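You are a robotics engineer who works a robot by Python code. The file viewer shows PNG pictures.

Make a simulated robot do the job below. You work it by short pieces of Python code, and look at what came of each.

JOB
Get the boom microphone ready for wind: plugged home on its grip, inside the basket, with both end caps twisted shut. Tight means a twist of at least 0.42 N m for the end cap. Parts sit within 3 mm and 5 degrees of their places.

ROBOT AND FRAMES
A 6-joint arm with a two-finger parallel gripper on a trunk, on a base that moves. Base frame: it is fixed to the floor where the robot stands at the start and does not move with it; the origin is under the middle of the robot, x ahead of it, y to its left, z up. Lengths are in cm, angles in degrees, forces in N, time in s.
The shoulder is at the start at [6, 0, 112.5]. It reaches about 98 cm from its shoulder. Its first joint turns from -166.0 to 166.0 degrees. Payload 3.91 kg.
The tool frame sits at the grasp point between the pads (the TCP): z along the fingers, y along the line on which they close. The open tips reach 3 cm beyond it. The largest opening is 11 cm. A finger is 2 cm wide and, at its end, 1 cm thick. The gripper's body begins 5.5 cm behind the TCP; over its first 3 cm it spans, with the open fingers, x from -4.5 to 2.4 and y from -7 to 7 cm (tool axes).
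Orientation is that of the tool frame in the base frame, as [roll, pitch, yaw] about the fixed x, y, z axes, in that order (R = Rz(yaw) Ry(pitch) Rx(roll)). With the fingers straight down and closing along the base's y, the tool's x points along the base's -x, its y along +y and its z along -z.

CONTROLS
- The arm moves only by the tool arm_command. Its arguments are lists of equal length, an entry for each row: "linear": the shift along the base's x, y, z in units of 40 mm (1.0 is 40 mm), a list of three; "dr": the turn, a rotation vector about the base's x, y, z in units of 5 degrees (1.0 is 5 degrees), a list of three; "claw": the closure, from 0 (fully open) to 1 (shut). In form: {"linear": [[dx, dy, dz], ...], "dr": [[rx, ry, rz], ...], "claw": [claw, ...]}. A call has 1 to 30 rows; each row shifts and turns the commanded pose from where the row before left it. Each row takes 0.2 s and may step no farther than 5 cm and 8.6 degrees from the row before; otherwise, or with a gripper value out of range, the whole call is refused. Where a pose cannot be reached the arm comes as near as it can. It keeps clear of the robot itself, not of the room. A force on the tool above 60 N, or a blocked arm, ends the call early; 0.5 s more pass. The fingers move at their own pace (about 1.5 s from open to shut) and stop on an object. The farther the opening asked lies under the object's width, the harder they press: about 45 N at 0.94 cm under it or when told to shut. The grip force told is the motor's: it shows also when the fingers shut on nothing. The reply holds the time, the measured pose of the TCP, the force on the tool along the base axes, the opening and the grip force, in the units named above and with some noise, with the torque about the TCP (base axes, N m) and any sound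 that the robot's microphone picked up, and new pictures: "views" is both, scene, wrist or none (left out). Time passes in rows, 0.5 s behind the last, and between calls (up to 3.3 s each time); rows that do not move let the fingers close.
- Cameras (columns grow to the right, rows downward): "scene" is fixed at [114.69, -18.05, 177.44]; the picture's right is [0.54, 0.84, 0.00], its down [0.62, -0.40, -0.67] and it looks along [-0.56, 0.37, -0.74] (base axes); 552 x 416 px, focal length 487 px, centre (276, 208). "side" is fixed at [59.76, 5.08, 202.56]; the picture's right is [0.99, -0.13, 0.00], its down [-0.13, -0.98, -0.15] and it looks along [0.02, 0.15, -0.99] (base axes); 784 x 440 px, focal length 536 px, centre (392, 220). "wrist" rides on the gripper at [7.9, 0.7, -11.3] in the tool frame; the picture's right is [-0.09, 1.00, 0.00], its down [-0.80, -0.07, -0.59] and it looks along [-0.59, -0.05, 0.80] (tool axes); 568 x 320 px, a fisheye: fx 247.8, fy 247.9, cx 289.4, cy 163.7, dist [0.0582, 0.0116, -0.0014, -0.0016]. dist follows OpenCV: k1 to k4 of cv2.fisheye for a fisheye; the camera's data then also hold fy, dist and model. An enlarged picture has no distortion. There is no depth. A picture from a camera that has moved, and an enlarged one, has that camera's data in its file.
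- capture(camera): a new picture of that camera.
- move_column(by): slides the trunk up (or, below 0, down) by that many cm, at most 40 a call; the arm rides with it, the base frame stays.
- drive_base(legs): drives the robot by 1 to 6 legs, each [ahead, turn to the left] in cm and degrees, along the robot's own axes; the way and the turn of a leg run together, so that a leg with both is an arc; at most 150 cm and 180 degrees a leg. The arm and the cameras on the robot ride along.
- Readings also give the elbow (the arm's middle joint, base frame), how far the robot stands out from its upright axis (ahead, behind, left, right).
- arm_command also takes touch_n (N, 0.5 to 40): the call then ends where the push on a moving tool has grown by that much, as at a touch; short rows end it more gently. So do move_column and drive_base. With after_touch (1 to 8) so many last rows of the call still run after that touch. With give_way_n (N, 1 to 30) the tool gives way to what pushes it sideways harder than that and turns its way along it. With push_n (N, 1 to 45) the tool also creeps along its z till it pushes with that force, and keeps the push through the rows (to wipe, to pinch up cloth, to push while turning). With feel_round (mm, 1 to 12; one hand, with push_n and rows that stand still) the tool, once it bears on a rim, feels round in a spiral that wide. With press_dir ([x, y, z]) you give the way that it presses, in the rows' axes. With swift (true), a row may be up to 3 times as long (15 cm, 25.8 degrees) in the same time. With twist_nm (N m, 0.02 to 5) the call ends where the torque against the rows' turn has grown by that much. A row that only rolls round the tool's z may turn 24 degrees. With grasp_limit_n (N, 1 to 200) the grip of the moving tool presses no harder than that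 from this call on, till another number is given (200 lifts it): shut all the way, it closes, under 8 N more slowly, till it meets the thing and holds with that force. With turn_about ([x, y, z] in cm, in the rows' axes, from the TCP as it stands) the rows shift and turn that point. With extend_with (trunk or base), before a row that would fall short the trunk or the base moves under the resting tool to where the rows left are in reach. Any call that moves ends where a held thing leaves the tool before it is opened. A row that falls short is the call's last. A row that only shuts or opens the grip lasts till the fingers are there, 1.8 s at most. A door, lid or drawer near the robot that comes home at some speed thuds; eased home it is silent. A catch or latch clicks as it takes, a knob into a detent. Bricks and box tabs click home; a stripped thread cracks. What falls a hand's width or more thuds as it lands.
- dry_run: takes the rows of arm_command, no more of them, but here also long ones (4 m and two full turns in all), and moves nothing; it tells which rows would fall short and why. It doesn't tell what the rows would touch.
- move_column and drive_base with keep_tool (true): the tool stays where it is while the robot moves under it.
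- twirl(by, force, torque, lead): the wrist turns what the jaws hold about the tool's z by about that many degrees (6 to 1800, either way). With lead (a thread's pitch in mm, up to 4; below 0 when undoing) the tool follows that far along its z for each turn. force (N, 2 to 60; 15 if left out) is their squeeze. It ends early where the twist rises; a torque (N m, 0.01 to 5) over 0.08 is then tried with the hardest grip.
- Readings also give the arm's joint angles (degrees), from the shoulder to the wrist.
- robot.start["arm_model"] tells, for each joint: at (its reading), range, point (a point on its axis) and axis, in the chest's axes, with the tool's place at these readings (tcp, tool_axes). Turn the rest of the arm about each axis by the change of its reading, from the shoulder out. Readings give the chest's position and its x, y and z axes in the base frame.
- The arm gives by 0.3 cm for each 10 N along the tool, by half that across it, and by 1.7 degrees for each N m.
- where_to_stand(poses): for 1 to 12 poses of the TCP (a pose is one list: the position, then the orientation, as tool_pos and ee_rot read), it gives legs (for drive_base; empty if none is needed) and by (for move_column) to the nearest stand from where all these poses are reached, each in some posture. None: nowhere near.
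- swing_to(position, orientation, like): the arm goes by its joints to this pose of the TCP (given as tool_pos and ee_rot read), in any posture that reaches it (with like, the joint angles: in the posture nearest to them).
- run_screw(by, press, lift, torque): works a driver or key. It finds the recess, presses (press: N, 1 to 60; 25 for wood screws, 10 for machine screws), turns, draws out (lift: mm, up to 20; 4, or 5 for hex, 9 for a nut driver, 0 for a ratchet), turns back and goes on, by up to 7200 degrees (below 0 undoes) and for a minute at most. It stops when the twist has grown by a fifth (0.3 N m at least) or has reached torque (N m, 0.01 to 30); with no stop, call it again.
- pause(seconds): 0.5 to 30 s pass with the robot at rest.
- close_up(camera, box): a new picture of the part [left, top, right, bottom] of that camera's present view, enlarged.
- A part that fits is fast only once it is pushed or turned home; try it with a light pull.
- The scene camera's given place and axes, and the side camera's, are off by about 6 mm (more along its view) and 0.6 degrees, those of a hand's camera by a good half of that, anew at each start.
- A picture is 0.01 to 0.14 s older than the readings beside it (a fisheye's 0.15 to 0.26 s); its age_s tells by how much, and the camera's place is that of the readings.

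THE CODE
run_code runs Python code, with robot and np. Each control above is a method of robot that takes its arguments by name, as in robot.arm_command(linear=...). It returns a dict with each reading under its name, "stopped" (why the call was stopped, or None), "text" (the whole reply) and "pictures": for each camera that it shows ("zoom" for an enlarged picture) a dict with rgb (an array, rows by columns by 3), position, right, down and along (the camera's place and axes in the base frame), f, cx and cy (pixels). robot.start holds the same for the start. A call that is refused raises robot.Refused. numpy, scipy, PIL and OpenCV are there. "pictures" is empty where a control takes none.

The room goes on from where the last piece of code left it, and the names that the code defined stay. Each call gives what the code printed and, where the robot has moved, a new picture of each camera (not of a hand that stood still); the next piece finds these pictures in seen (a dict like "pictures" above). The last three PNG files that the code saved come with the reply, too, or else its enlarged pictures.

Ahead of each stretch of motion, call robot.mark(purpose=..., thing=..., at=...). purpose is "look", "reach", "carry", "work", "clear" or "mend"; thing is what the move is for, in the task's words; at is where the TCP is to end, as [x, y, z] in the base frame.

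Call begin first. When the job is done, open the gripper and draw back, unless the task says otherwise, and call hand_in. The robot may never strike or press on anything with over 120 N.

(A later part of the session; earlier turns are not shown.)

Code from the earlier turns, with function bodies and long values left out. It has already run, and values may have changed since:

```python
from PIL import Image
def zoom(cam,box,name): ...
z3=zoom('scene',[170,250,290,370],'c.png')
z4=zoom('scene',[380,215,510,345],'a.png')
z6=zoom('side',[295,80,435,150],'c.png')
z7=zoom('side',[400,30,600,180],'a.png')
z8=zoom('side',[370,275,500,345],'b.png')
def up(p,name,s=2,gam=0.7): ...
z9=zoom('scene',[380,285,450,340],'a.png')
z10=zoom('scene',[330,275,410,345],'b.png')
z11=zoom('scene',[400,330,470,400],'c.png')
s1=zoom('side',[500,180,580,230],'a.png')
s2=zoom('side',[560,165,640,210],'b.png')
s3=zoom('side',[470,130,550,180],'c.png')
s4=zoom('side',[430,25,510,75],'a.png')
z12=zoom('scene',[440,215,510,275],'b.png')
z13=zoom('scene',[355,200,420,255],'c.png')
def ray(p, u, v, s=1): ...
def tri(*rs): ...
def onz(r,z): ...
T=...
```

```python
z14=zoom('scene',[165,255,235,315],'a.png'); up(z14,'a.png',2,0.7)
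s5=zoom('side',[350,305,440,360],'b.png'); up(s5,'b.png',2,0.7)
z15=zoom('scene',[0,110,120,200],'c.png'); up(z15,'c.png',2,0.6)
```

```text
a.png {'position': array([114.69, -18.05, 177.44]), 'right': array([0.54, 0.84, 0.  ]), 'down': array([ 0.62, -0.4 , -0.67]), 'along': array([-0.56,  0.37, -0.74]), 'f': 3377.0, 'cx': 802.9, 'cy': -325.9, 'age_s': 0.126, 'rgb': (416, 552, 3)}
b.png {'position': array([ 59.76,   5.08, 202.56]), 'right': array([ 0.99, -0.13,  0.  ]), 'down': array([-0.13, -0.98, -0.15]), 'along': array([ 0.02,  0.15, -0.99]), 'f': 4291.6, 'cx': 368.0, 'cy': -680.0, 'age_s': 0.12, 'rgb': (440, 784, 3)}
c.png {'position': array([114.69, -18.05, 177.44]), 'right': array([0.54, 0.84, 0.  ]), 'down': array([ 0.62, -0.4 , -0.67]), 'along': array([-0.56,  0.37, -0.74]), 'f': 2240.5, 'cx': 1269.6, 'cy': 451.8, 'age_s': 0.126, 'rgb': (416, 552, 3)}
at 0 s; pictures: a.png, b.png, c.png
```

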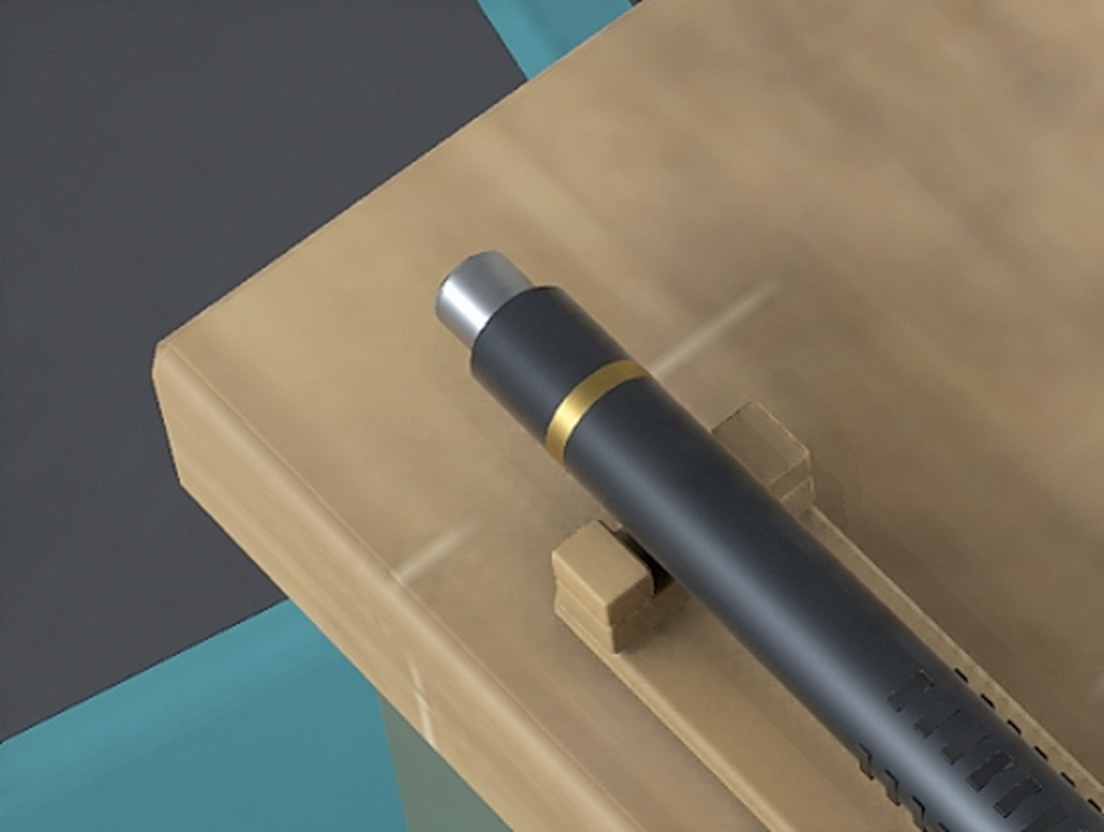

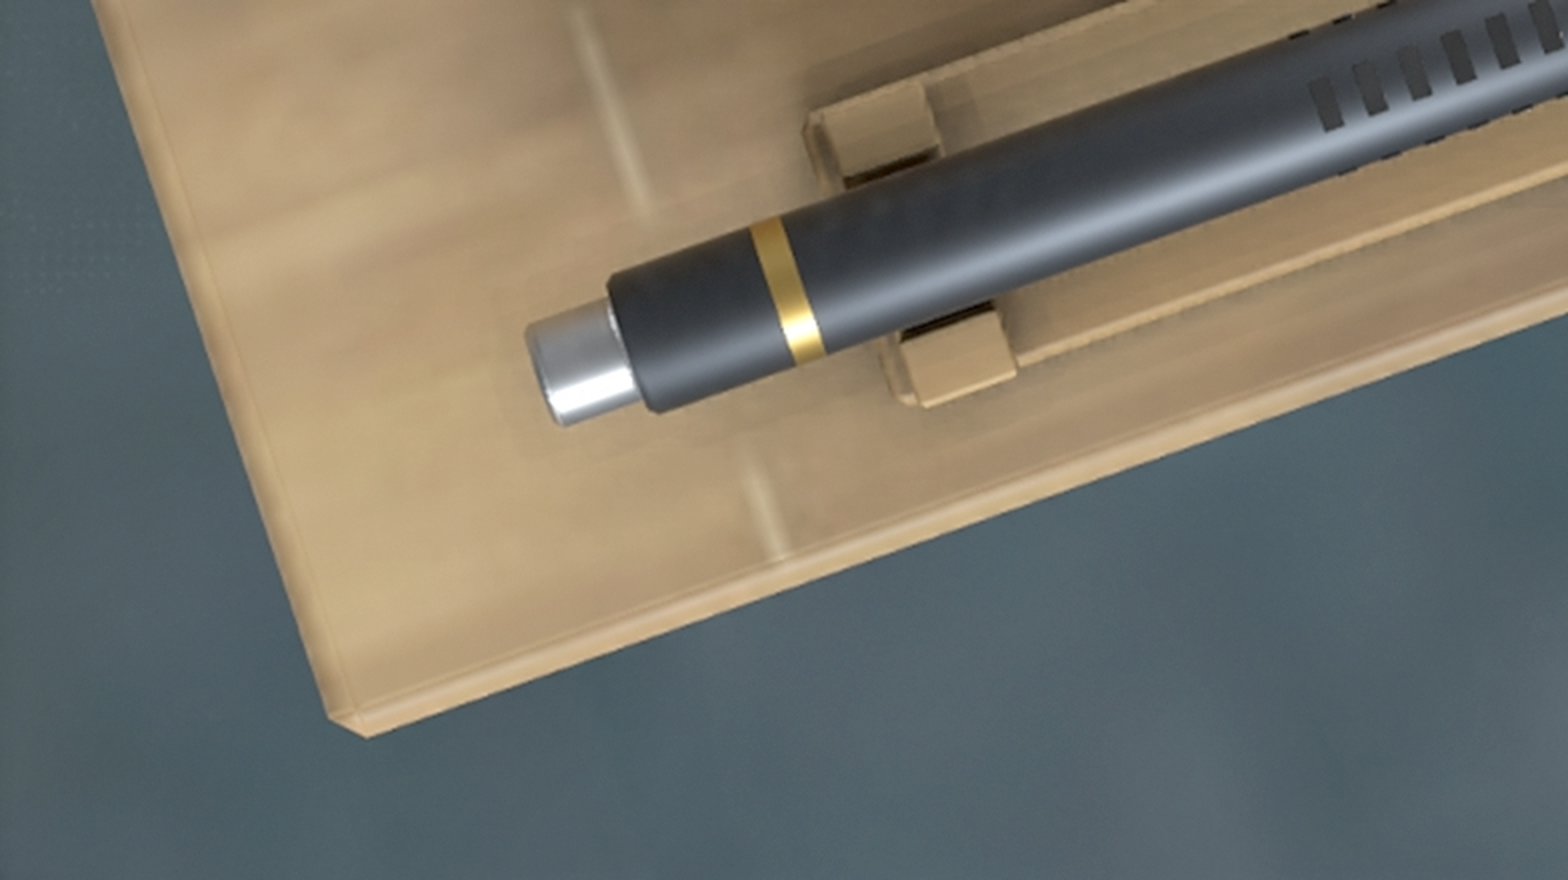

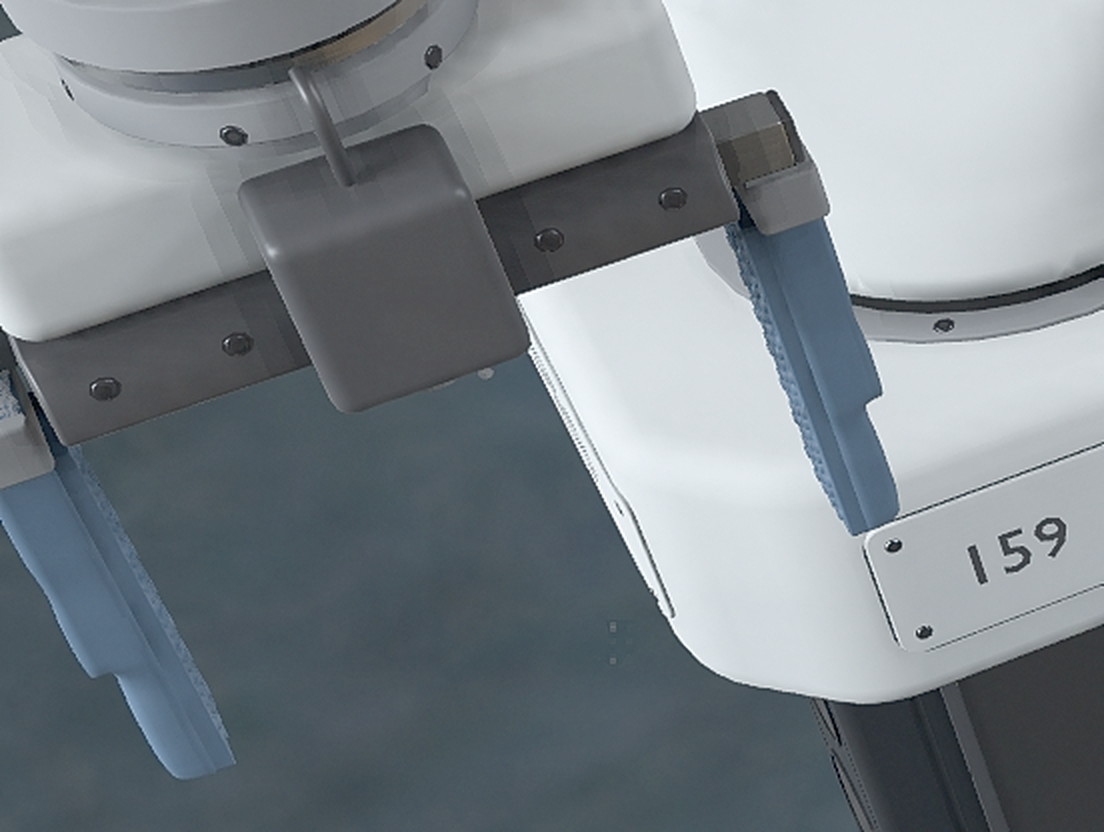

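```python
z16=zoom('scene',[315,140,385,200],'a.png'); up(z16,'a.png',2,0.7)
s6=zoom('side',[270,78,360,145],'b.png'); up(s6,'b.png',2,0.7)
s7=zoom('side',[270,395,350,440],'c.png'); up(s7,'c.png',2,0.6)
```

```text
a.png {'position': array([114.69, -18.05, 177.44]), 'right': array([0.54, 0.84, 0.  ]), 'down': array([ 0.62, -0.4 , -0.67]), 'along': array([-0.56,  0.37, -0.74]), 'f': 3377.0, 'cx': -237.1, 'cy': 471.5, 'age_s': 0.126, 'rgb': (416, 552, 3)}
b.png {'position': array([ 59.76,   5.08, 202.56]), 'right': array([ 0.99, -0.13,  0.  ]), 'down': array([-0.13, -0.98, -0.15]), 'along': array([ 0.02,  0.15, -0.99]), 'f': 3523.0, 'cx': 897.7, 'cy': 932.5, 'age_s': 0.12, 'rgb': (440, 784, 3)}
c.png {'position': array([ 59.76,   5.08, 202.56]), 'right': array([ 0.99, -0.13,  0.  ]), 'down': array([-0.13, -0.98, -0.15]), 'along': array([ 0.02,  0.15, -0.99]), 'f': 5245.3, 'cx': 1193.8, 'cy': -1711.1, 'age_s': 0.12, 'rgb': (440, 784, 3)}
at 0 s; pictures: a.png, b.png, c.png
```

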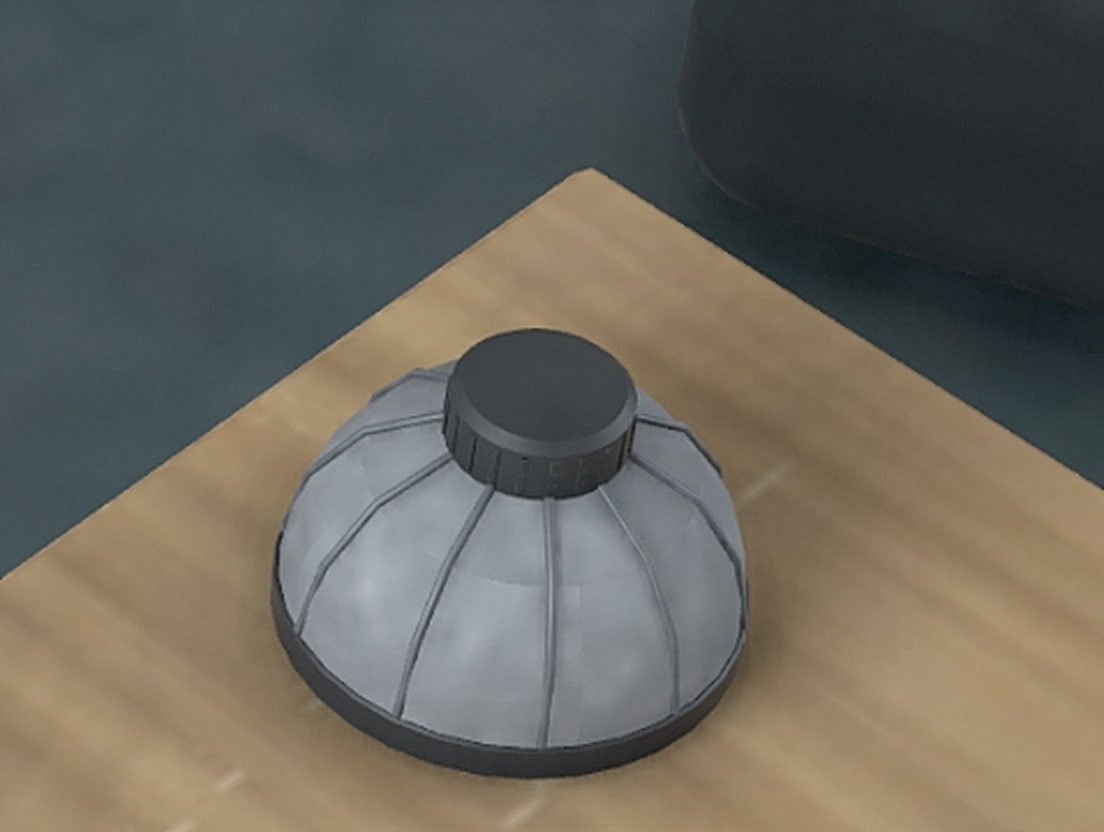

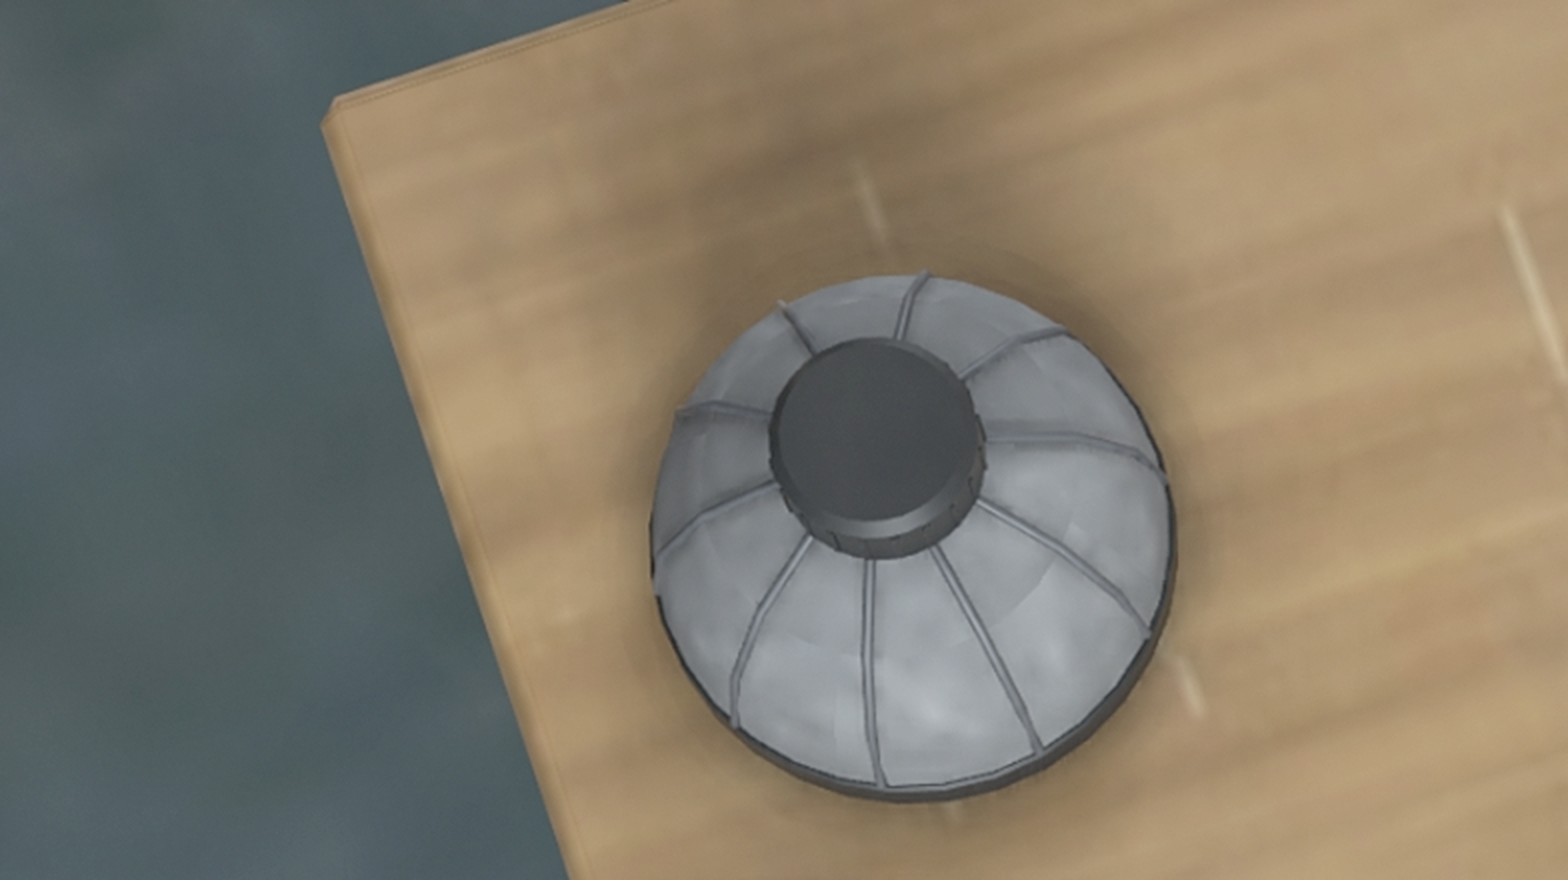

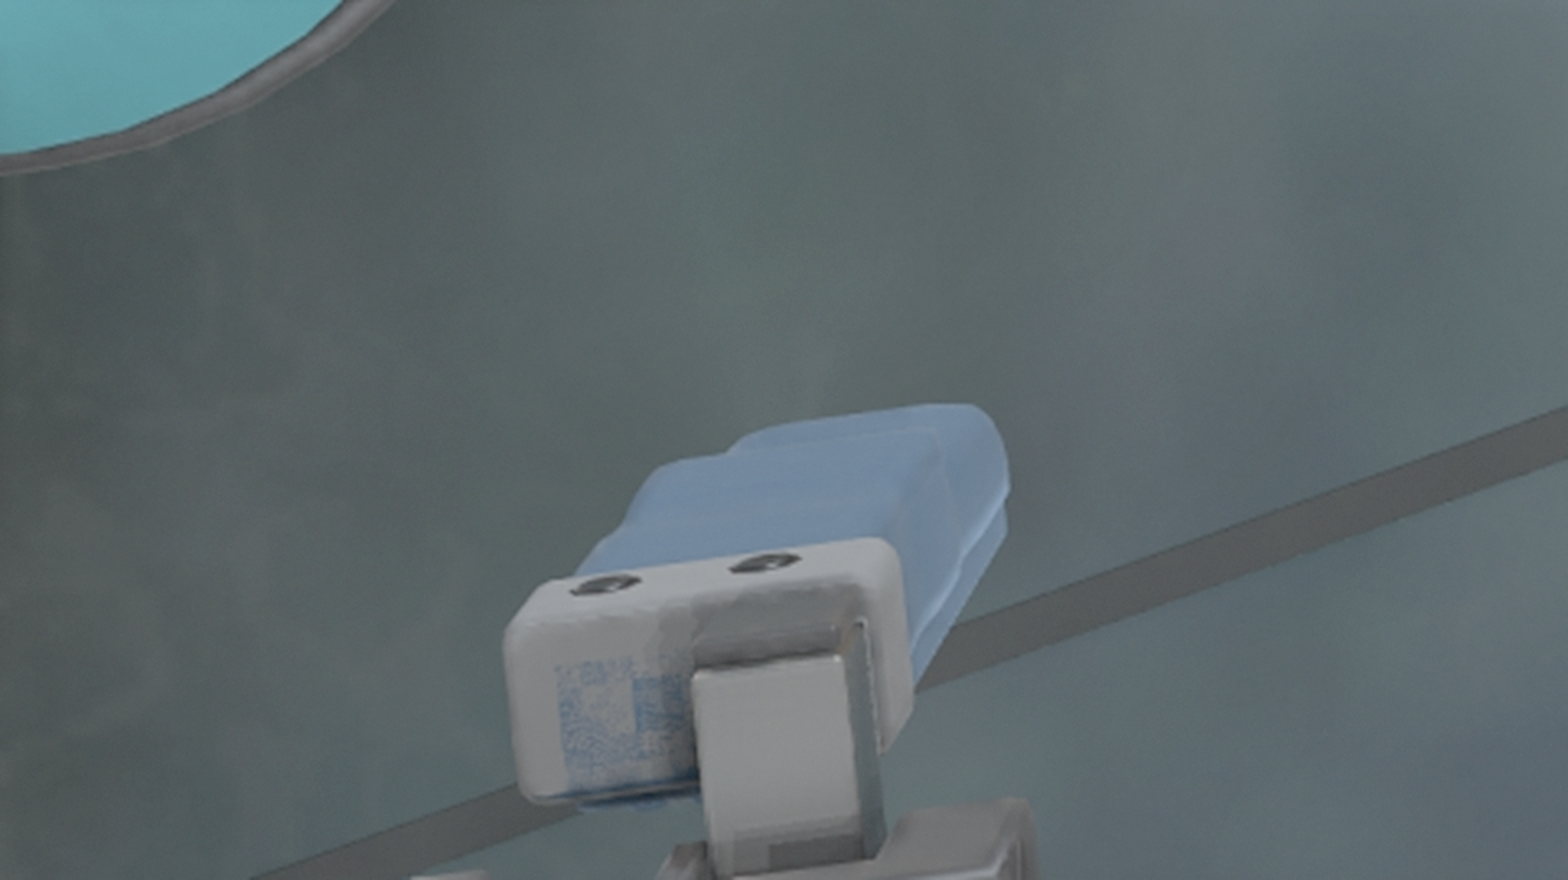

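```python
from scipy.spatial.transform import Rotation as Rot
from scipy.optimize import least_squares
import cv2
CAM0={k:robot.start['pictures'][k] for k in ('scene','side')}
def camname(p):
    for k,v in CAM0.items():
        if np.linalg.norm(np.array(p['position'])-v['position'])<0.01: return k
    return 'wrist'
def nrm(p,u,v,s=1):
    return np.array([(u/s-p['cx'])/p['f'],(v/s-p['cy'])/p['f']])
def Rof(p):
    M=np.array([p['right'],p['down'],p['along']],float).T
    U,_,Vt=np.linalg.svd(M);return U@Vt
COR={'scene':np.zeros(6),'side':np.zeros(6)}
def pose(k,c=None):
    c=COR[k] if c is None else c
    R=Rof(CAM0[k])
    return CAM0[k]['position']+R@c[:3], R@Rot.from_rotvec(np.radians(c[3:])).as_matrix()
def ray(p,u,v,s=1):
    o,R=pose(camname(p)); n=nrm(p,u,v,s); d=R@np.array([n[0],n[1],1]); return o,d/np.linalg.norm(d)
def proj(p,X,s=1):
    o,R=pose(camname(p)); q=(np.atleast_2d(X)-o)@R
    return np.c_[q[:,0]/q[:,2]*p['f']+p['cx'],q[:,1]/q[:,2]*p['f']+p['cy']]*s
OBS={
'rear-':[(z10,218,342,2),(s1,276,735,2)],
'tip+':[(z11,735,601,2),(s2,981,226,2)],
'tip-':[(z11,667,688,2),(s2,1043,374,2)],
'tap+':[(z11,680,516,2),(s2,861,223,2)],
'tap-':[(z11,574,636,2),(s2,951,447,2)],
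'slotL':[(z9,330,594,2),(s3,698,640,2)],
'slotR':[(z9,408,659,2),(s3,791,609,2)],
'tc1':[(z14,166,345,2),(s5,356,712,2)],
'tc2':[(z16,590,171,2),(s6,341,105,2)],
'scr1':[(z14,402,578,2),(s5,781,558,2)],
'cap1':[(z16,541,381,2),(s6,875,431,2)],
'cap2':[(z13,602,238,2),(z6,618,183,1)],
'blk':[(z14,608,606,2),(s5,1014,373,2)],
'bfar1':[(z12,672,234,2),(s4,784,261,2)],
'bnear1':[(z9,499,327,2),(s3,877,450,2)],
}
for k,v in OBS.items(): print(k,*tri(*[ray(*o) for o in v]))
print(proj(z15,[[46.9,-22.25,119.77],[46.9,-11.25,119.77]],2))
```

```text
rear- [ 83.58  16.38 103.22] [np.float64(0.45991674389533826), np.float64(0.4599167438953223)]
tip+ [103.62  22.42 102.83] [np.float64(0.6071042124142338), np.float64(0.6071042124142493)]
tip- [103.96  20.88 102.75] [np.float64(0.6368050617818639), np.float64(0.6368050617818756)]
tap+ [102.42  22.59 102.97] [np.float64(0.5972711590079673), np.float64(0.597271159007973)]
tap- [102.84  20.25 102.98] [np.float64(0.6372205139261713), np.float64(0.6372205139261821)]
slotL [87.7  30.17 88.69] [np.float64(0.6180903479655921), np.float64(0.6180903479655784)]
slotR [88.94 30.45 88.56] [np.float64(0.611548713100757), np.float64(0.6115487131007605)]
tc1 [53.49 -4.36 89.73] [np.float64(0.46064748747919504), np.float64(0.46064748747919626)]
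tc2 [41.32 55.14 88.58] [np.float64(0.40256689829765113), np.float64(0.40256689829764386)]
scr1 [59.15 -3.14 89.6 ] [np.float64(0.43915504873173067), np.float64(0.4391550487317311)]
cap1 [50.19 45.94 94.51] [np.float64(0.39653614525749376), np.float64(0.39653614525750663)]
cap2 [67.61 44.25 94.05] [np.float64(0.48825924446968577), np.float64(0.4882592444696743)]
blk [62.4  -1.12 91.44] [np.float64(0.43558933287134494), np.float64(0.4355893328713482)]
bfar1 [83.06 56.83 95.75] [np.float64(0.5366021059687769), np.float64(0.5366021059687913)]
bnear1 [88.31 30.52 96.07] [np.float64(0.5655532000113243), np.float64(0.5655532000113553)]
[[258.98 807.14]
 [864.68 573.65]]
at 0 s; pictures: none, as the robot has not moved
```

```python
def zoomq(cam,box):
    return robot.close_up(camera=cam,box=[int(b) for b in box])['pictures']['zoom']
def zoomat(cam,X,w):
    p=CAM0[cam]; u,v=proj(p,X)[0]; H,W=p['rgb'].shape[:2]; h=w*H/W
    l=min(max(u-w/2,0),W-w); t=min(max(v-h/2,0),H-h)
    return zoomq(cam,[l,t,l+w,t+h])
def patch(p,C,half,res):
    g=np.arange(-half,half,res); xx,yy=np.meshgrid(g,g)
    X=np.c_[C[0]+xx.ravel(),C[1]+yy.ravel(),np.full(xx.size,C[2])]
    uv=proj(p,X).astype(np.float32)-0.5
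    im=cv2.cvtColor(p['rgb'],cv2.COLOR_RGB2GRAY).astype(np.float32)
    return cv2.remap(im,uv[:,0].reshape(xx.shape),uv[:,1].reshape(xx.shape),cv2.INTER_LINEAR)
def hp(a): return cv2.GaussianBlur(a,(0,0),1.2)-cv2.GaussianBlur(a,(0,0),8)
TAB=[]
for C in [(56,8),(52,22),(60,18),(68,12),(70,24),(62,32),(48,34),(60,50),(74,32),(98,42),(96,52),(104,36),(108,48),(100,58),(74,54),(114,38)]:
    C=np.array([*C,89.0])
    a=zoomat('scene',C,90); b=zoomat('side',C,130)
    A=hp(patch(a,C,3.5,0.05)); B=hp(patch(b,C,5.5,0.05))
    m=cv2.matchTemplate(B,A,cv2.TM_CCOEFF_NORMED); _,mx,_,loc=cv2.minMaxLoc(m)
    d=(np.array(loc)-40)*0.05
    print(C,round(mx,2),d)
    if mx>0.6: TAB.append([(a,*proj(a,C)[0],1),(b,*proj(b,C+[d[0],d[1],0])[0],1)])
Image.fromarray(seen['scene']['rgb'] if 'seen' in globals() and seen else CAM0['scene']['rgb']).save('a.png')
```

```text
[56.  8. 89.] 0.93 [0.55 0.7 ]
[52. 22. 89.] 0.92 [0.4  0.75]
[60. 18. 89.] 0.95 [0.4 0.8]
[68. 12. 89.] 0.93 [0.45 0.9 ]
[70. 24. 89.] 0.95 [0.35 1.  ]
[62. 32. 89.] 0.94 [0.2  0.95]
[48. 34. 89.] 0.9 [0.1  0.75]
[60. 50. 89.] 0.59 [0.  1.1]
[74. 32. 89.] 0.92 [0.2  1.15]
[98. 42. 89.] 0.9 [0.2  1.65]
[96. 52. 89.] 0.93 [0.05 1.8 ]
[104.  36.  89.] 0.96 [0.35 1.65]
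[108.  48.  89.] 0.17 [0.3 1.9]
[100.  58.  89.] 0.16 [0.05 2.  ]
[74. 54. 89.] 0.94 [-0.05  1.45]
[114.  38.  89.] 0.11 [-0.25  1.85]
at 0 s; pictures: a.png
```

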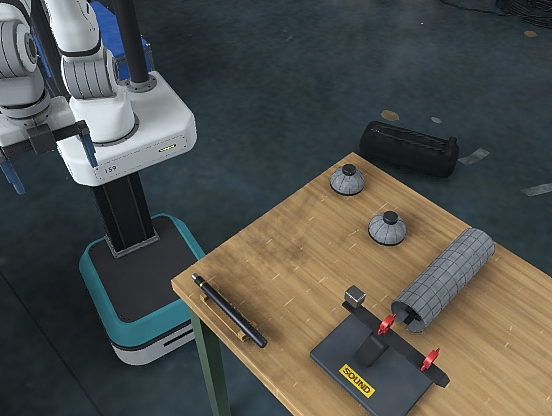

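```python
KNOWN=[(np.array([46.8,-22.25,119.77]),(z15,235,764,2),0.2),(np.array([46.8,-11.25,119.77]),(z15,853,533,2),0.2),
       (np.array([45.9,-10.3,120.0]),(s7,865,415,2),0.25)]
LEVEL=[['rear-','tap+','tap-'],['cap1','cap2'],['bfar1','bnear1'],['tc1','tc2']]
def perp(r,X):
    o,d=r; e1=np.cross(d,[0,1,0.]);e1/=np.linalg.norm(e1);e2=np.cross(d,e1);return np.array([(X-o)@e1,(X-o)@e2])
def resid(x):
    COR['scene']=x[:6];COR['side']=x[6:12]
    r=[x[:6]/[.4,.4,.8,.4,.4,.4],x[6:12]/[.4,.4,.8,.4,.4,.4]]
    P={}
    for k,v in OBS.items():
        rs=[ray(*o) for o in v];X,_=tri(*rs);P[k]=X
        for q in rs:r.append(perp(q,X)/0.06)
    for v in TAB:
        rs=[ray(*o) for o in v];X,_=tri(*rs)
        for q in rs:r.append(perp(q,X)/0.03)
        r.append([(X[2]-x[12])/0.06])
    for L in LEVEL:
        z=np.array([P[k][2] for k in L]);r.append((z-z.mean())/0.08)
    for X,o,s in KNOWN:r.append(perp(ray(*o),X)/s)
    return np.concatenate(r)
sol=least_squares(resid,np.r_[np.zeros(12),89.],loss='soft_l1');resid(sol.x)
print(sol.x,sol.cost);print(np.sqrt(np.diag(np.linalg.inv(sol.jac.T@sol.jac))))
P={}
for k,v in OBS.items():
    X,e=tri(*[ray(*o) for o in v]);P[k]=X;print(k,X,round(e[0],3))
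for X,o,s in KNOWN:print(perp(ray(*o),X))
def hd(a,b): d=b-a; return np.degrees(np.arctan2(d[1],d[0])),np.linalg.norm(d)
print(hd(P['rear-'],P['tap-']),hd(P['tc1'],P['tc2']),hd(P['bnear1'],P['bfar1']),hd(P['tap-'],P['tap+']))
sc=CAM0['scene'];sd=CAM0['side']
for n,(p,u,v) in dict(bagL=(sc,362,158),bagR=(sc,452,180),bagS=(sd,140,18),tape=(sd,440,25),cable=(sc,500,10)).items(): print(n,onz(ray(p,u,v),0))
for n,(p,u,v) in dict(e1=(sd,784,204),e2=(sd,540,0)).items(): print(n,onz(ray(p,u,v),sol.x[12]))
```

```text
[-0.02 -0.07 -0.15 -0.23  0.23 -0.73 -0.15  0.12  0.23 -0.15  0.03  0.15 88.28] 12.602793743308752
[0.3  0.21 0.53 0.09 0.19 0.22 0.29 0.3  0.5  0.19 0.17 0.27 0.5 ]
rear- [ 83.7   16.45 102.82] 0.031
tip+ [103.77  22.48 102.77] 0.01
tip- [104.12  20.95 102.65] 0.018
tap+ [102.56  22.65 102.89] 0.011
tap- [102.99  20.32 102.85] 0.027
slotL [87.88 30.27 88.47] 0.008
slotR [89.13 30.54 88.36] 0.007
tc1 [53.36 -4.38 88.34] 0.03
tc2 [41.43 55.11 88.34] 0.057
scr1 [59.1  -3.14 88.3 ] 0.016
cap1 [50.27 45.93 94.25] 0.038
cap2 [67.74 44.23 93.96] 0.026
blk [62.38 -1.1  90.26] 0.022
bfar1 [83.17 56.59 96.12] 0.016
bnear1 [88.46 30.58 95.94] 0.003
[-0.01 -0.12]
[0.03 0.06]
[-0.09  0.11]
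(np.float64(11.342812292806965), np.float64(19.680769473042943)) (np.float64(101.34230177008612), np.float64(60.67182908181554)) (np.float64(101.49071122511451), np.float64(26.548051959440375)) (np.float64(100.48571303989877), np.float64(2.362966278767179))
bagL [-24.84 128.8    0.  ]
bagR [ 13.17 157.86   0.  ]
bagS [-26.17 130.37   0.  ]
tape [ 93.49 111.15   0.  ]
cable [-101.52  330.31    0.  ]
e1 [146.22  14.02  88.28]
e2 [102.29  67.83  88.28]
at 0 s; pictures: none, as the robot has not moved
```

```python
TH=np.radians(11.34); O=np.array([53.36,-4.38,0.]); RT=Rot.from_euler('z',TH).as_matrix()
U,V,Z=RT.T
def W(*a): 
    a=np.array(a[0] if len(a)==1 else a,float); return a@RT.T+O
def Tb(X): return (np.array(X,float)-O)@RT
for k in P: print(k,Tb(P[k]))
from scipy.ndimage import map_coordinates, gaussian_filter
def basis(a):
    a=a/np.linalg.norm(a); e1=np.cross(a,[0,0,1.]) if abs(a[2])<0.9 else np.cross(a,[0,1.,0]); e1/=np.linalg.norm(e1); return a,e1,np.cross(e1,a)
def circle(C,a,r,n=72,t0=0,t1=360):
    a,e1,e2=basis(np.array(a,float)); t=np.radians(np.linspace(t0,t1,n))[:,None]; return C+r*(np.cos(t)*e1+np.sin(t)*e2)
def silh(p,A,B,r,n=20):
    o,_=pose(camname(p)); a=(B-A)/np.linalg.norm(B-A); w=(o-A)-((o-A)@a)*a; D=np.linalg.norm(w); w/=D; s=np.cross(a,w)
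    c=r/D; t=np.linspace(0,1,n)[:,None]
    return [A+t*(B-A)+r*(c*w+sg*np.sqrt(1-c*c)*s) for sg in (1,-1)]
def edgepts(p,X,rng=6):
    uv=proj(p,X); t=np.gradient(uv,axis=0); t/=np.linalg.norm(t,axis=1)[:,None]; n=np.c_[-t[:,1],t[:,0]]
    im=gaussian_filter(p['rgb'].astype(float),(0.8,0.8,0)); s=np.arange(-rng,rng+.01,.25); out=[]
    H,Wd=im.shape[:2]
    for q,m in zip(uv,n):
        if not(rng+1<q[0]<Wd-rng-1 and rng+1<q[1]<H-rng-1): continue
        xy=q+s[:,None]*m-0.5
        pr=np.array([map_coordinates(im[...,c],[xy[:,1],xy[:,0]],order=1) for c in range(3)])
        g=gaussian_filter(np.linalg.norm(np.gradient(pr,axis=1),axis=0),2); i=g.argmax()
        if 0<i<len(s)-1: out.append(q+s[i]*m)
    return out
def fitcyl(ps,A,B,r,it=3,rng=8,n=30):
    a,e1,e2=basis(B-A); x=np.array([0,0,0,0,r])
    f=lambda x:(A+x[0]*e1+x[1]*e2,B+x[2]*e1+x[3]*e2,x[4])
    for k in range(it):
        rs=[ray(p,*q) for p in ps for S in silh(p,*f(x),n=n) for q in edgepts(p,S,rng if k==0 else 4)]
        def res(x):
            A_,B_,r_=f(x); a=(B_-A_)/np.linalg.norm(B_-A_)
            return np.array([abs((o-A_)@np.cross(d,a))/np.linalg.norm(np.cross(d,a))-r_ for o,d in rs])
        s=least_squares(res,x,loss='cauchy',f_scale=0.03); x=s.x
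    return (*f(x),np.median(abs(s.fun)),len(rs))
def draw(p,curves,name,s=2,gam=0.6):
    im=cv2.resize((255*(p['rgb']/255.)**gam).astype(np.uint8),None,fx=s,fy=s,interpolation=cv2.INTER_CUBIC)
    for X in curves:
        uv=proj(p,X,s)-0.5
        if len(uv)==1: cv2.drawMarker(im,tuple(int(round(c)) for c in uv[0]),(0,255,0),cv2.MARKER_CROSS,12,1)
        else: cv2.polylines(im,[np.round(uv*16).astype(np.int32)],False,(0,255,0),1,cv2.LINE_AA,4)
    Image.fromarray(im).save(name)
A,_=tri(ray(z14,514,324,2),ray(s5,631,344,2)); B,_=tri(ray(z3,393,327),ray(z8,668,121))
print('mic0',Tb(A),Tb(B))
mA,mB,mr,e,n=fitcyl([z3,z8,z14,s5],A,B,0.97); print('mic',Tb(mA),Tb(mB),mr,e,n)
bA,bB,br,e,n=fitcyl([z4,z7,z9,s3,s4,z12],P['bnear1']-[0,0,3.8],P['bfar1']-[0,0,3.8],3.8); print('basket',Tb(bA),Tb(bB),br,e,n)
ma=(mB-mA)/np.linalg.norm(mB-mA)
draw(z8,[*silh(z8,mA,mB,mr),circle(mA,ma,mr),circle(mB,ma,mr),circle(mA-1.25*ma,ma,0.7)],'a.png')
draw(z3,[*silh(z3,mA,mB,mr),circle(mA,ma,mr),circle(mB,ma,mr),circle(mA-1.25*ma,ma,0.7)],'b.png')
draw(z9,[*silh(z9,bA,bB,br),circle(bA,bB-bA,br)],'c.png')
```

```text
rear- [ 33.84  14.46 102.82]
tip+ [ 54.71  16.43 102.77]
tip- [ 54.75  14.86 102.65]
tap+ [ 53.56  16.82 102.89]
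tap- [ 53.52  14.46 102.85]
slotL [40.66 27.19 88.47]
slotR [41.93 27.21 88.36]
tc1 [ 0.   -0.   88.34]
tc2 [-0.   60.67 88.34]
scr1 [ 5.87  0.08 88.3 ]
cap1 [ 6.87 49.93 94.25]
cap2 [23.66 44.83 93.96]
blk [ 9.49  1.44 90.26]
bfar1 [41.22 53.92 96.12]
bnear1 [41.29 27.37 95.94]
mic0 [ 4.95  3.36 90.84] [25.65  3.27 90.96]
mic [ 4.95  3.36 90.55] [25.66  3.38 90.58] 0.9330981284537994 0.012712024303725089 173
basket [41.33 27.37 92.16] [41.19 53.92 92.35] 3.8625613461259354 0.029595553177322653 180
at 0 s; pictures: a.png, b.png, c.png
```

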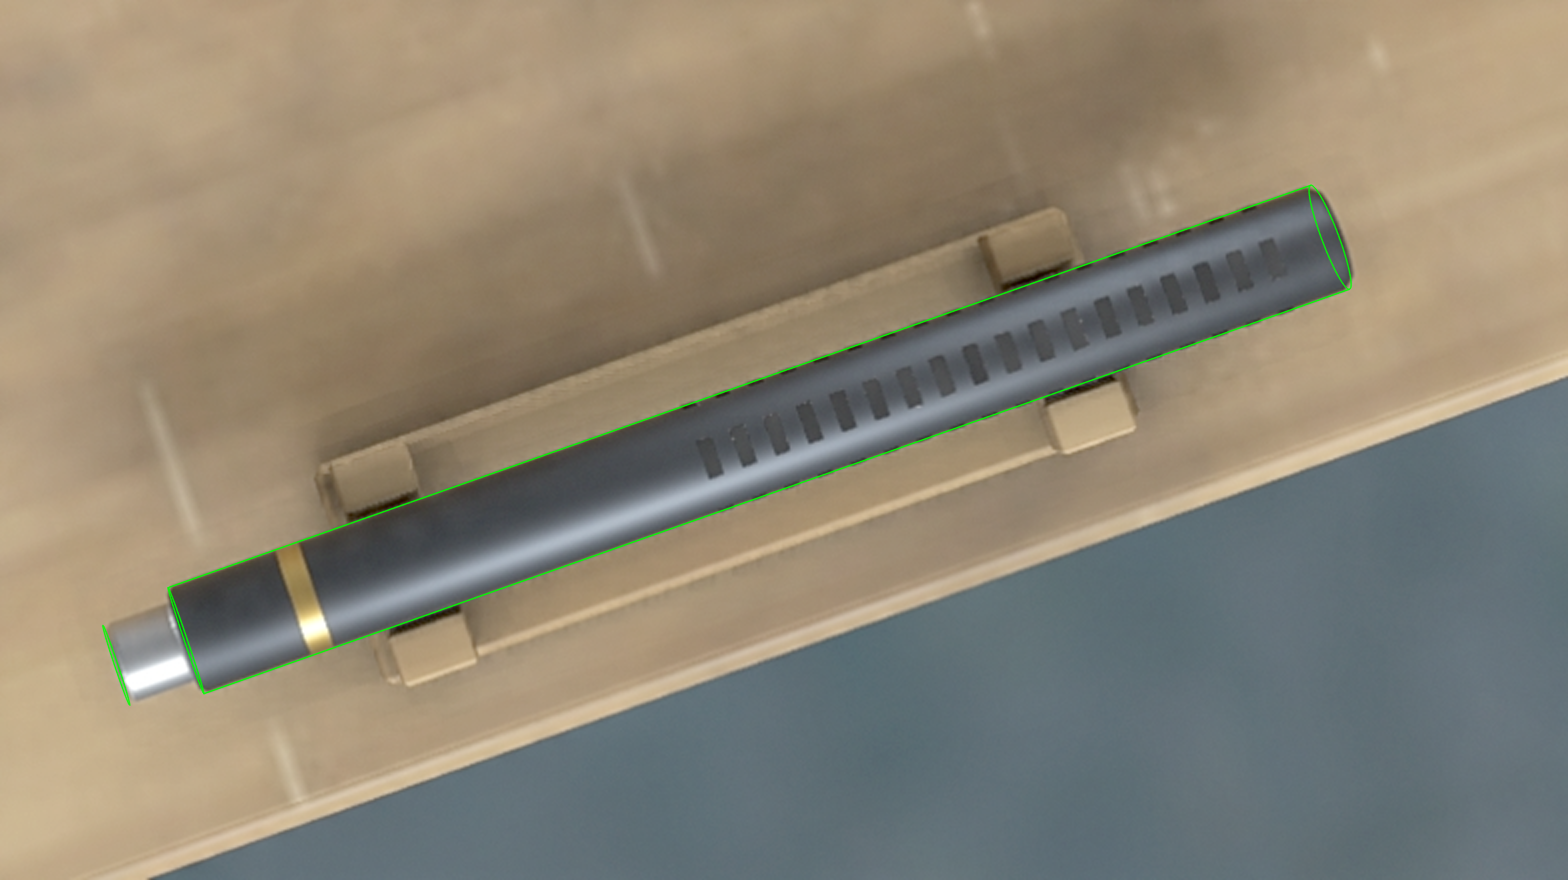

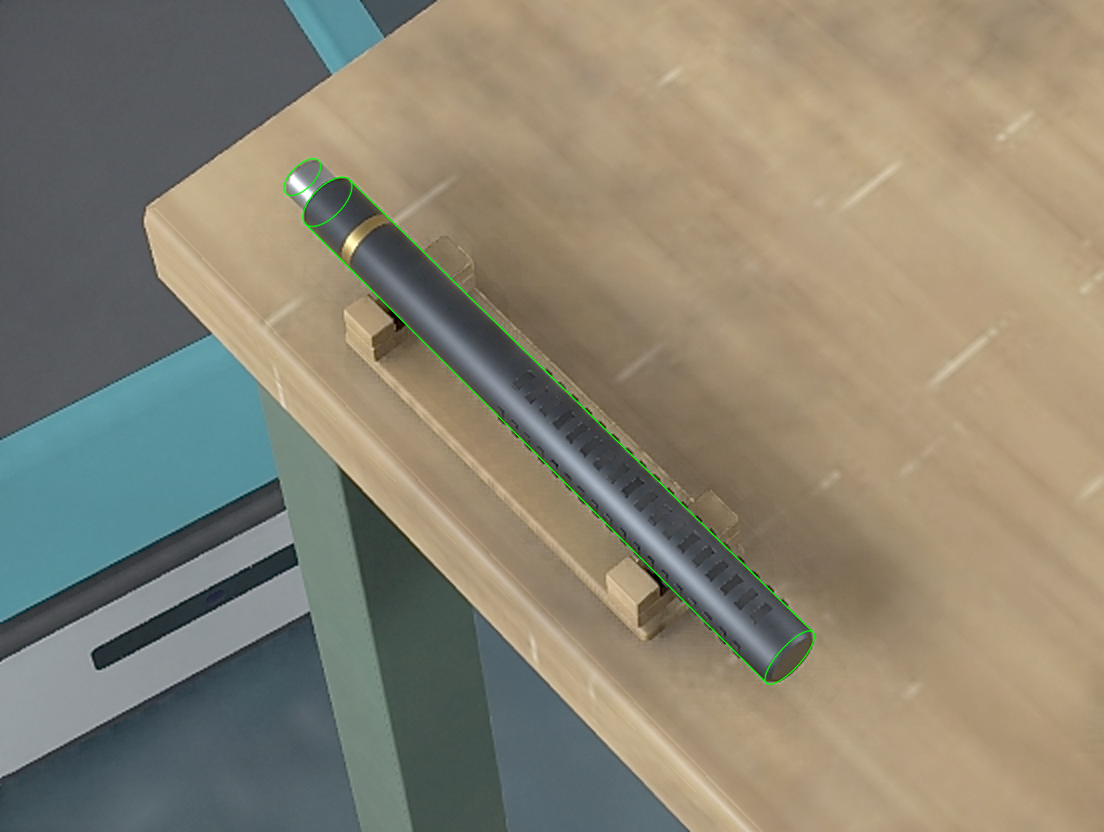

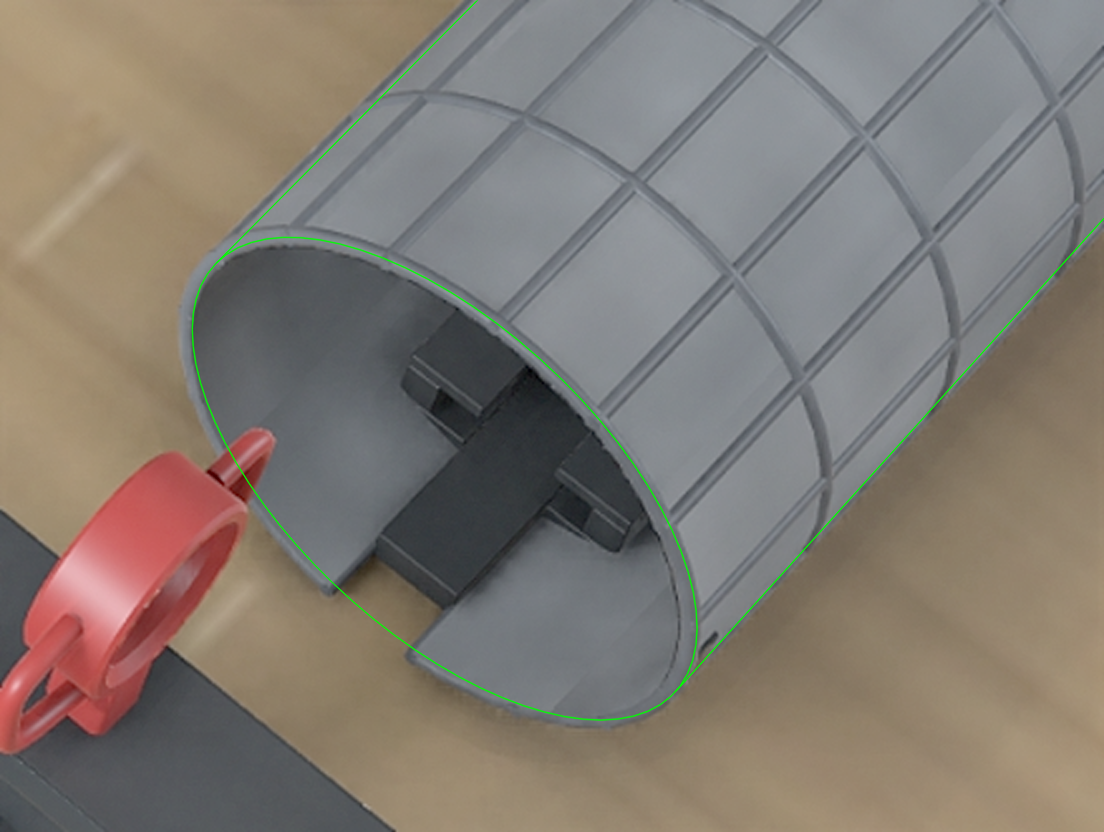

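```python
def fitcirc(obs,C,a,r,fixr=False):
    # obs: list of rays lying on a circle with normal a
    def res(x):
        out=[]
        for o,d in obs:
            t=((x[:3]-o)@a)/(d@a); q=o+t*d-x[:3]; out.append((np.linalg.norm(q)-(r if fixr else x[3]))*max(abs(d@a),0.3))
        return np.array(out+[1e-3*(x[3]-r)])
    s=least_squares(res,np.r_[C,r]); return s.x[:3],s.x[3],np.abs(s.fun).max()
# lyre loop tips give ring centres
for n,(zz,ss,pl,pr,ql,qr) in dict(r1=(z10,s1,(858,466),(655,700),(980,120),(1135,527)),r2=(z11,s2,(601,221),(397,475),(668,141),(847,585))).items():
    a,_=tri(ray(zz,*pl,2),ray(ss,*ql,2)); b,_=tri(ray(zz,*pr,2),ray(ss,*qr,2)); print(n,Tb(a),Tb(b),Tb((a+b)/2))
# socket top face corners
for a,b in [((405,300),(594,566)),((482,226),(527,404)),((283,198),(372,640)),((355,131),(322,476))]:
    X,e=tri(ray(z10,*a,2),ray(s1,*b,2)); print('sock',Tb(X),round(e[0],2))
def ringc(u0,u1,v,z,ro,ri): 
    return [circle(W(u0,v,z),U,ro),circle(W(u1,v,z),U,ro),circle(W(u0,v,z),U,ri),circle(W(u1,v,z),U,ri)]
zc=105.2;vc=15.64
cur=ringc(42.35,43.35,vc,zc,1.35,1.15)+ringc(51.05,52.05,vc,zc,1.35,1.15)+[circle(W(37.2,vc,zc),U,0.8)]
draw(z10,cur,'a.png');draw(s1,cur,'b.png');draw(z11,cur,'c.png')
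```

```text
r1 [ 42.29  17.9  105.81] [ 42.44  13.38 105.15] [ 42.37  15.64 105.48]
r2 [ 50.75  17.87 105.89] [ 50.9   13.34 105.33] [ 50.82  15.6  105.61]
sock [ 36.49  14.76 106.83] 0.01
sock [ 36.46  16.55 106.76] 0.01
sock [ 34.14  14.83 106.68] 0.06
sock [ 34.19  16.51 106.72] 0.04
at 0 s; pictures: a.png, b.png, c.png
```

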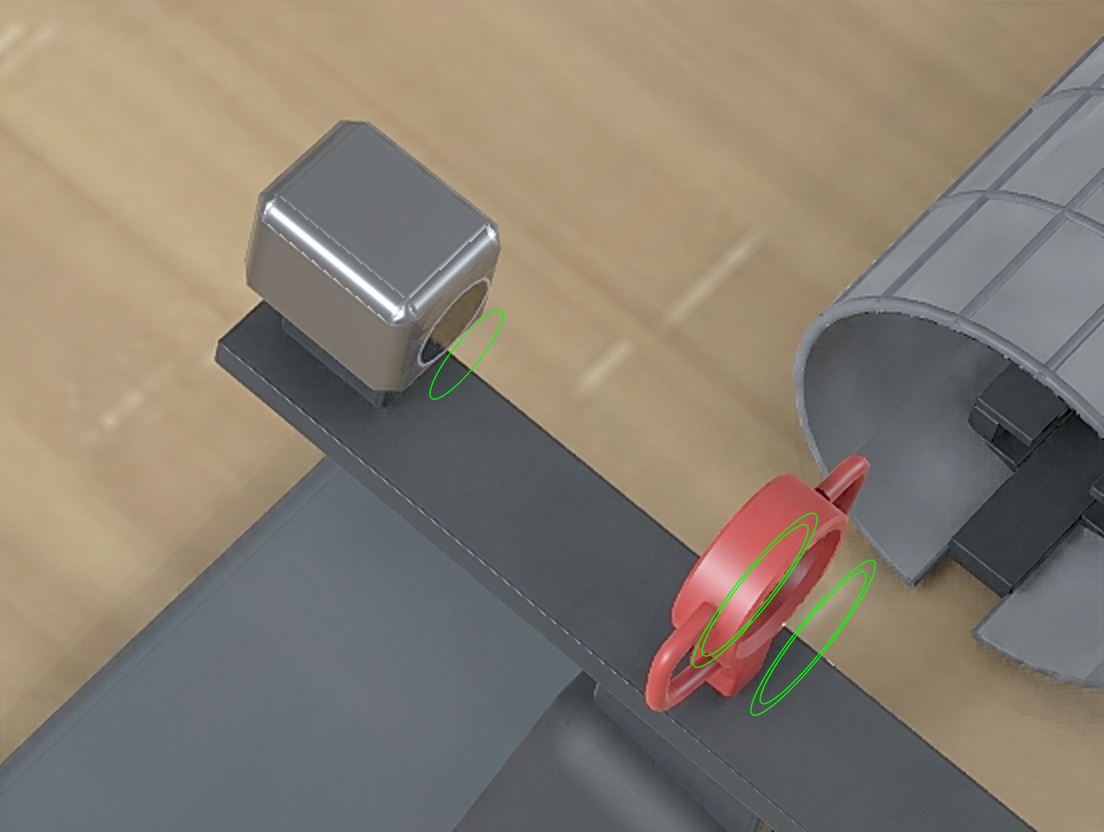

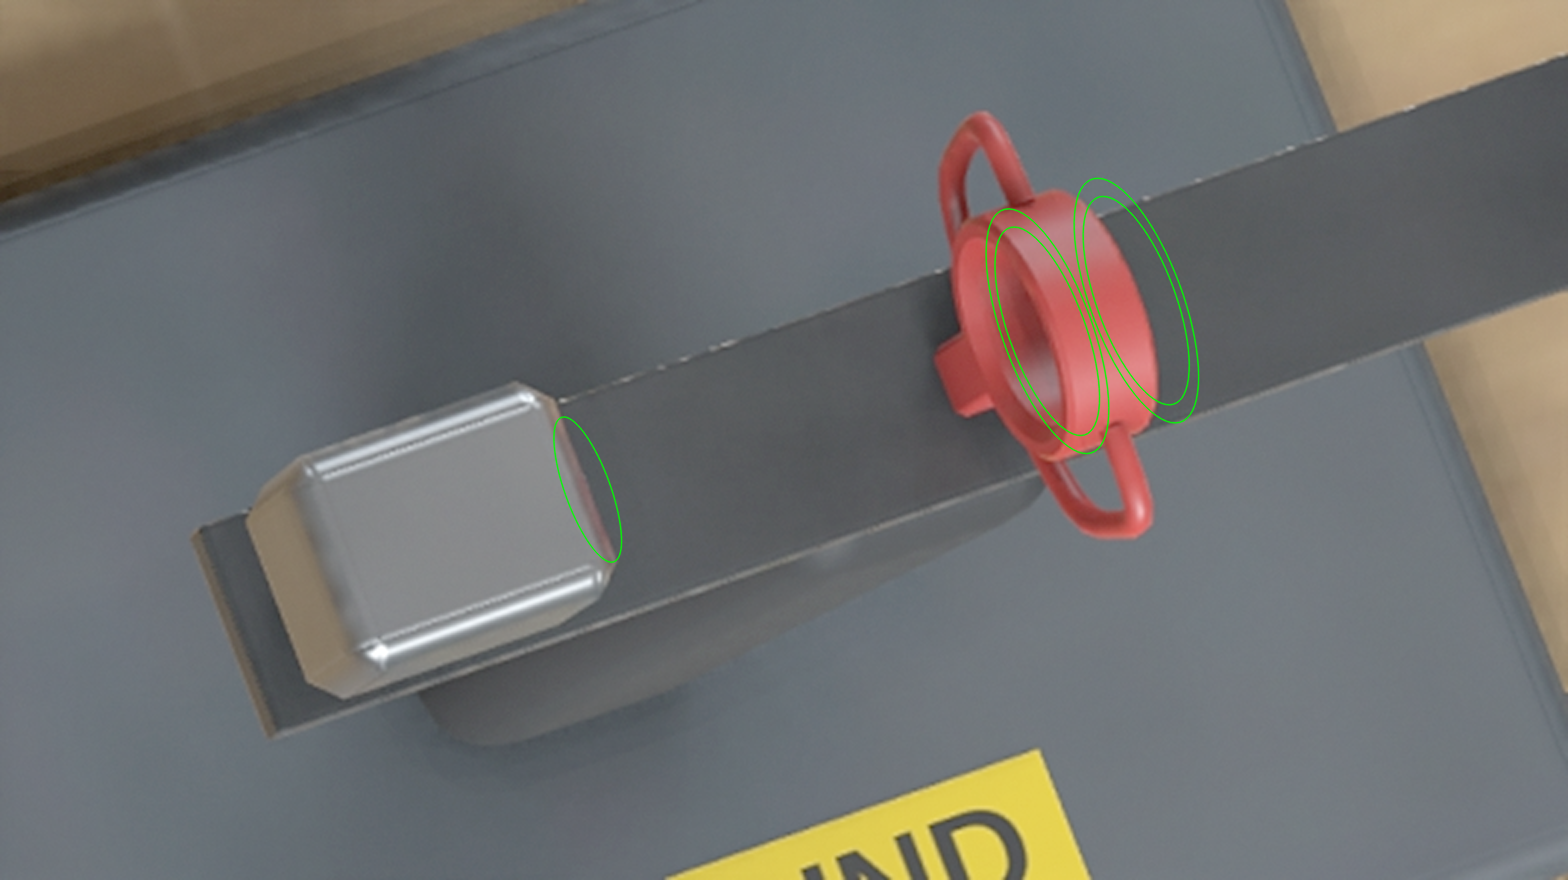

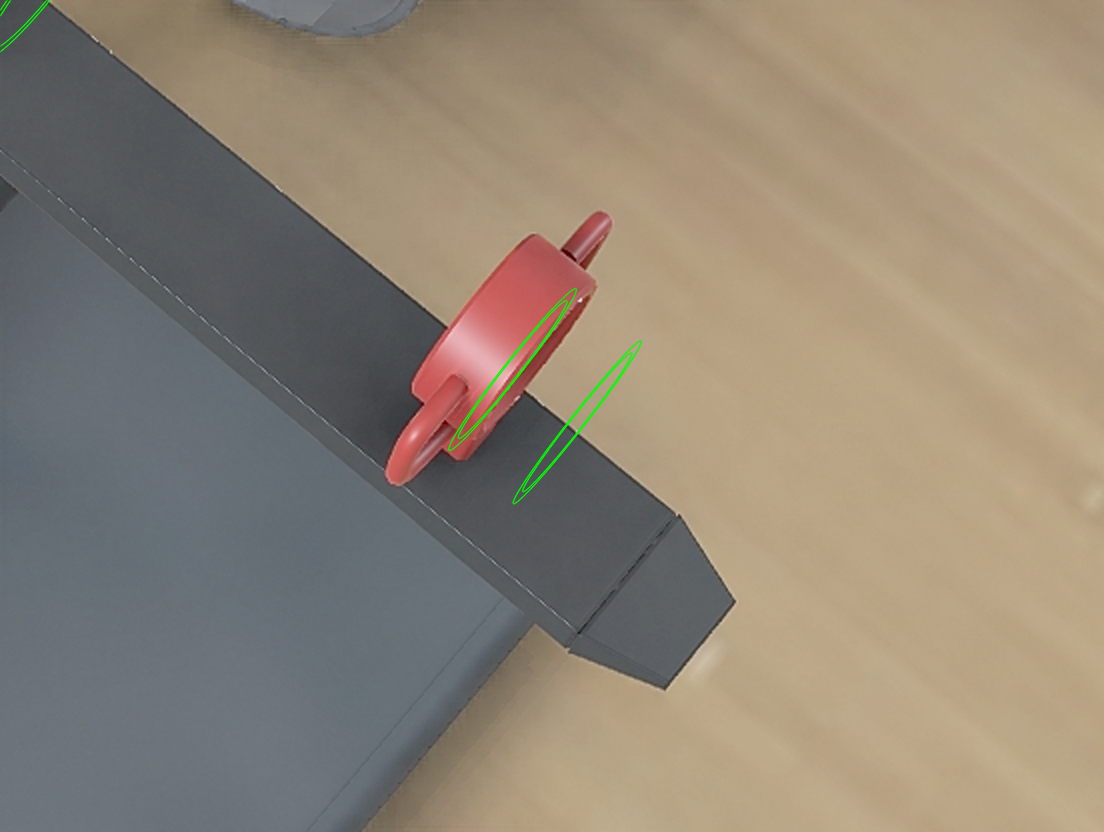

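```python
zc=105.5;vc=15.64
cur=ringc(41.8,42.8,vc,zc,1.38,1.2)+ringc(50.3,51.3,vc,zc,1.38,1.2)+[circle(W(36.75,vc,zc),U,0.8)]
draw(z10,cur,'a.png');draw(s2,cur,'b.png');draw(z11,cur,'c.png')
```

```text
at 0 s; pictures: a.png, b.png, c.png
```

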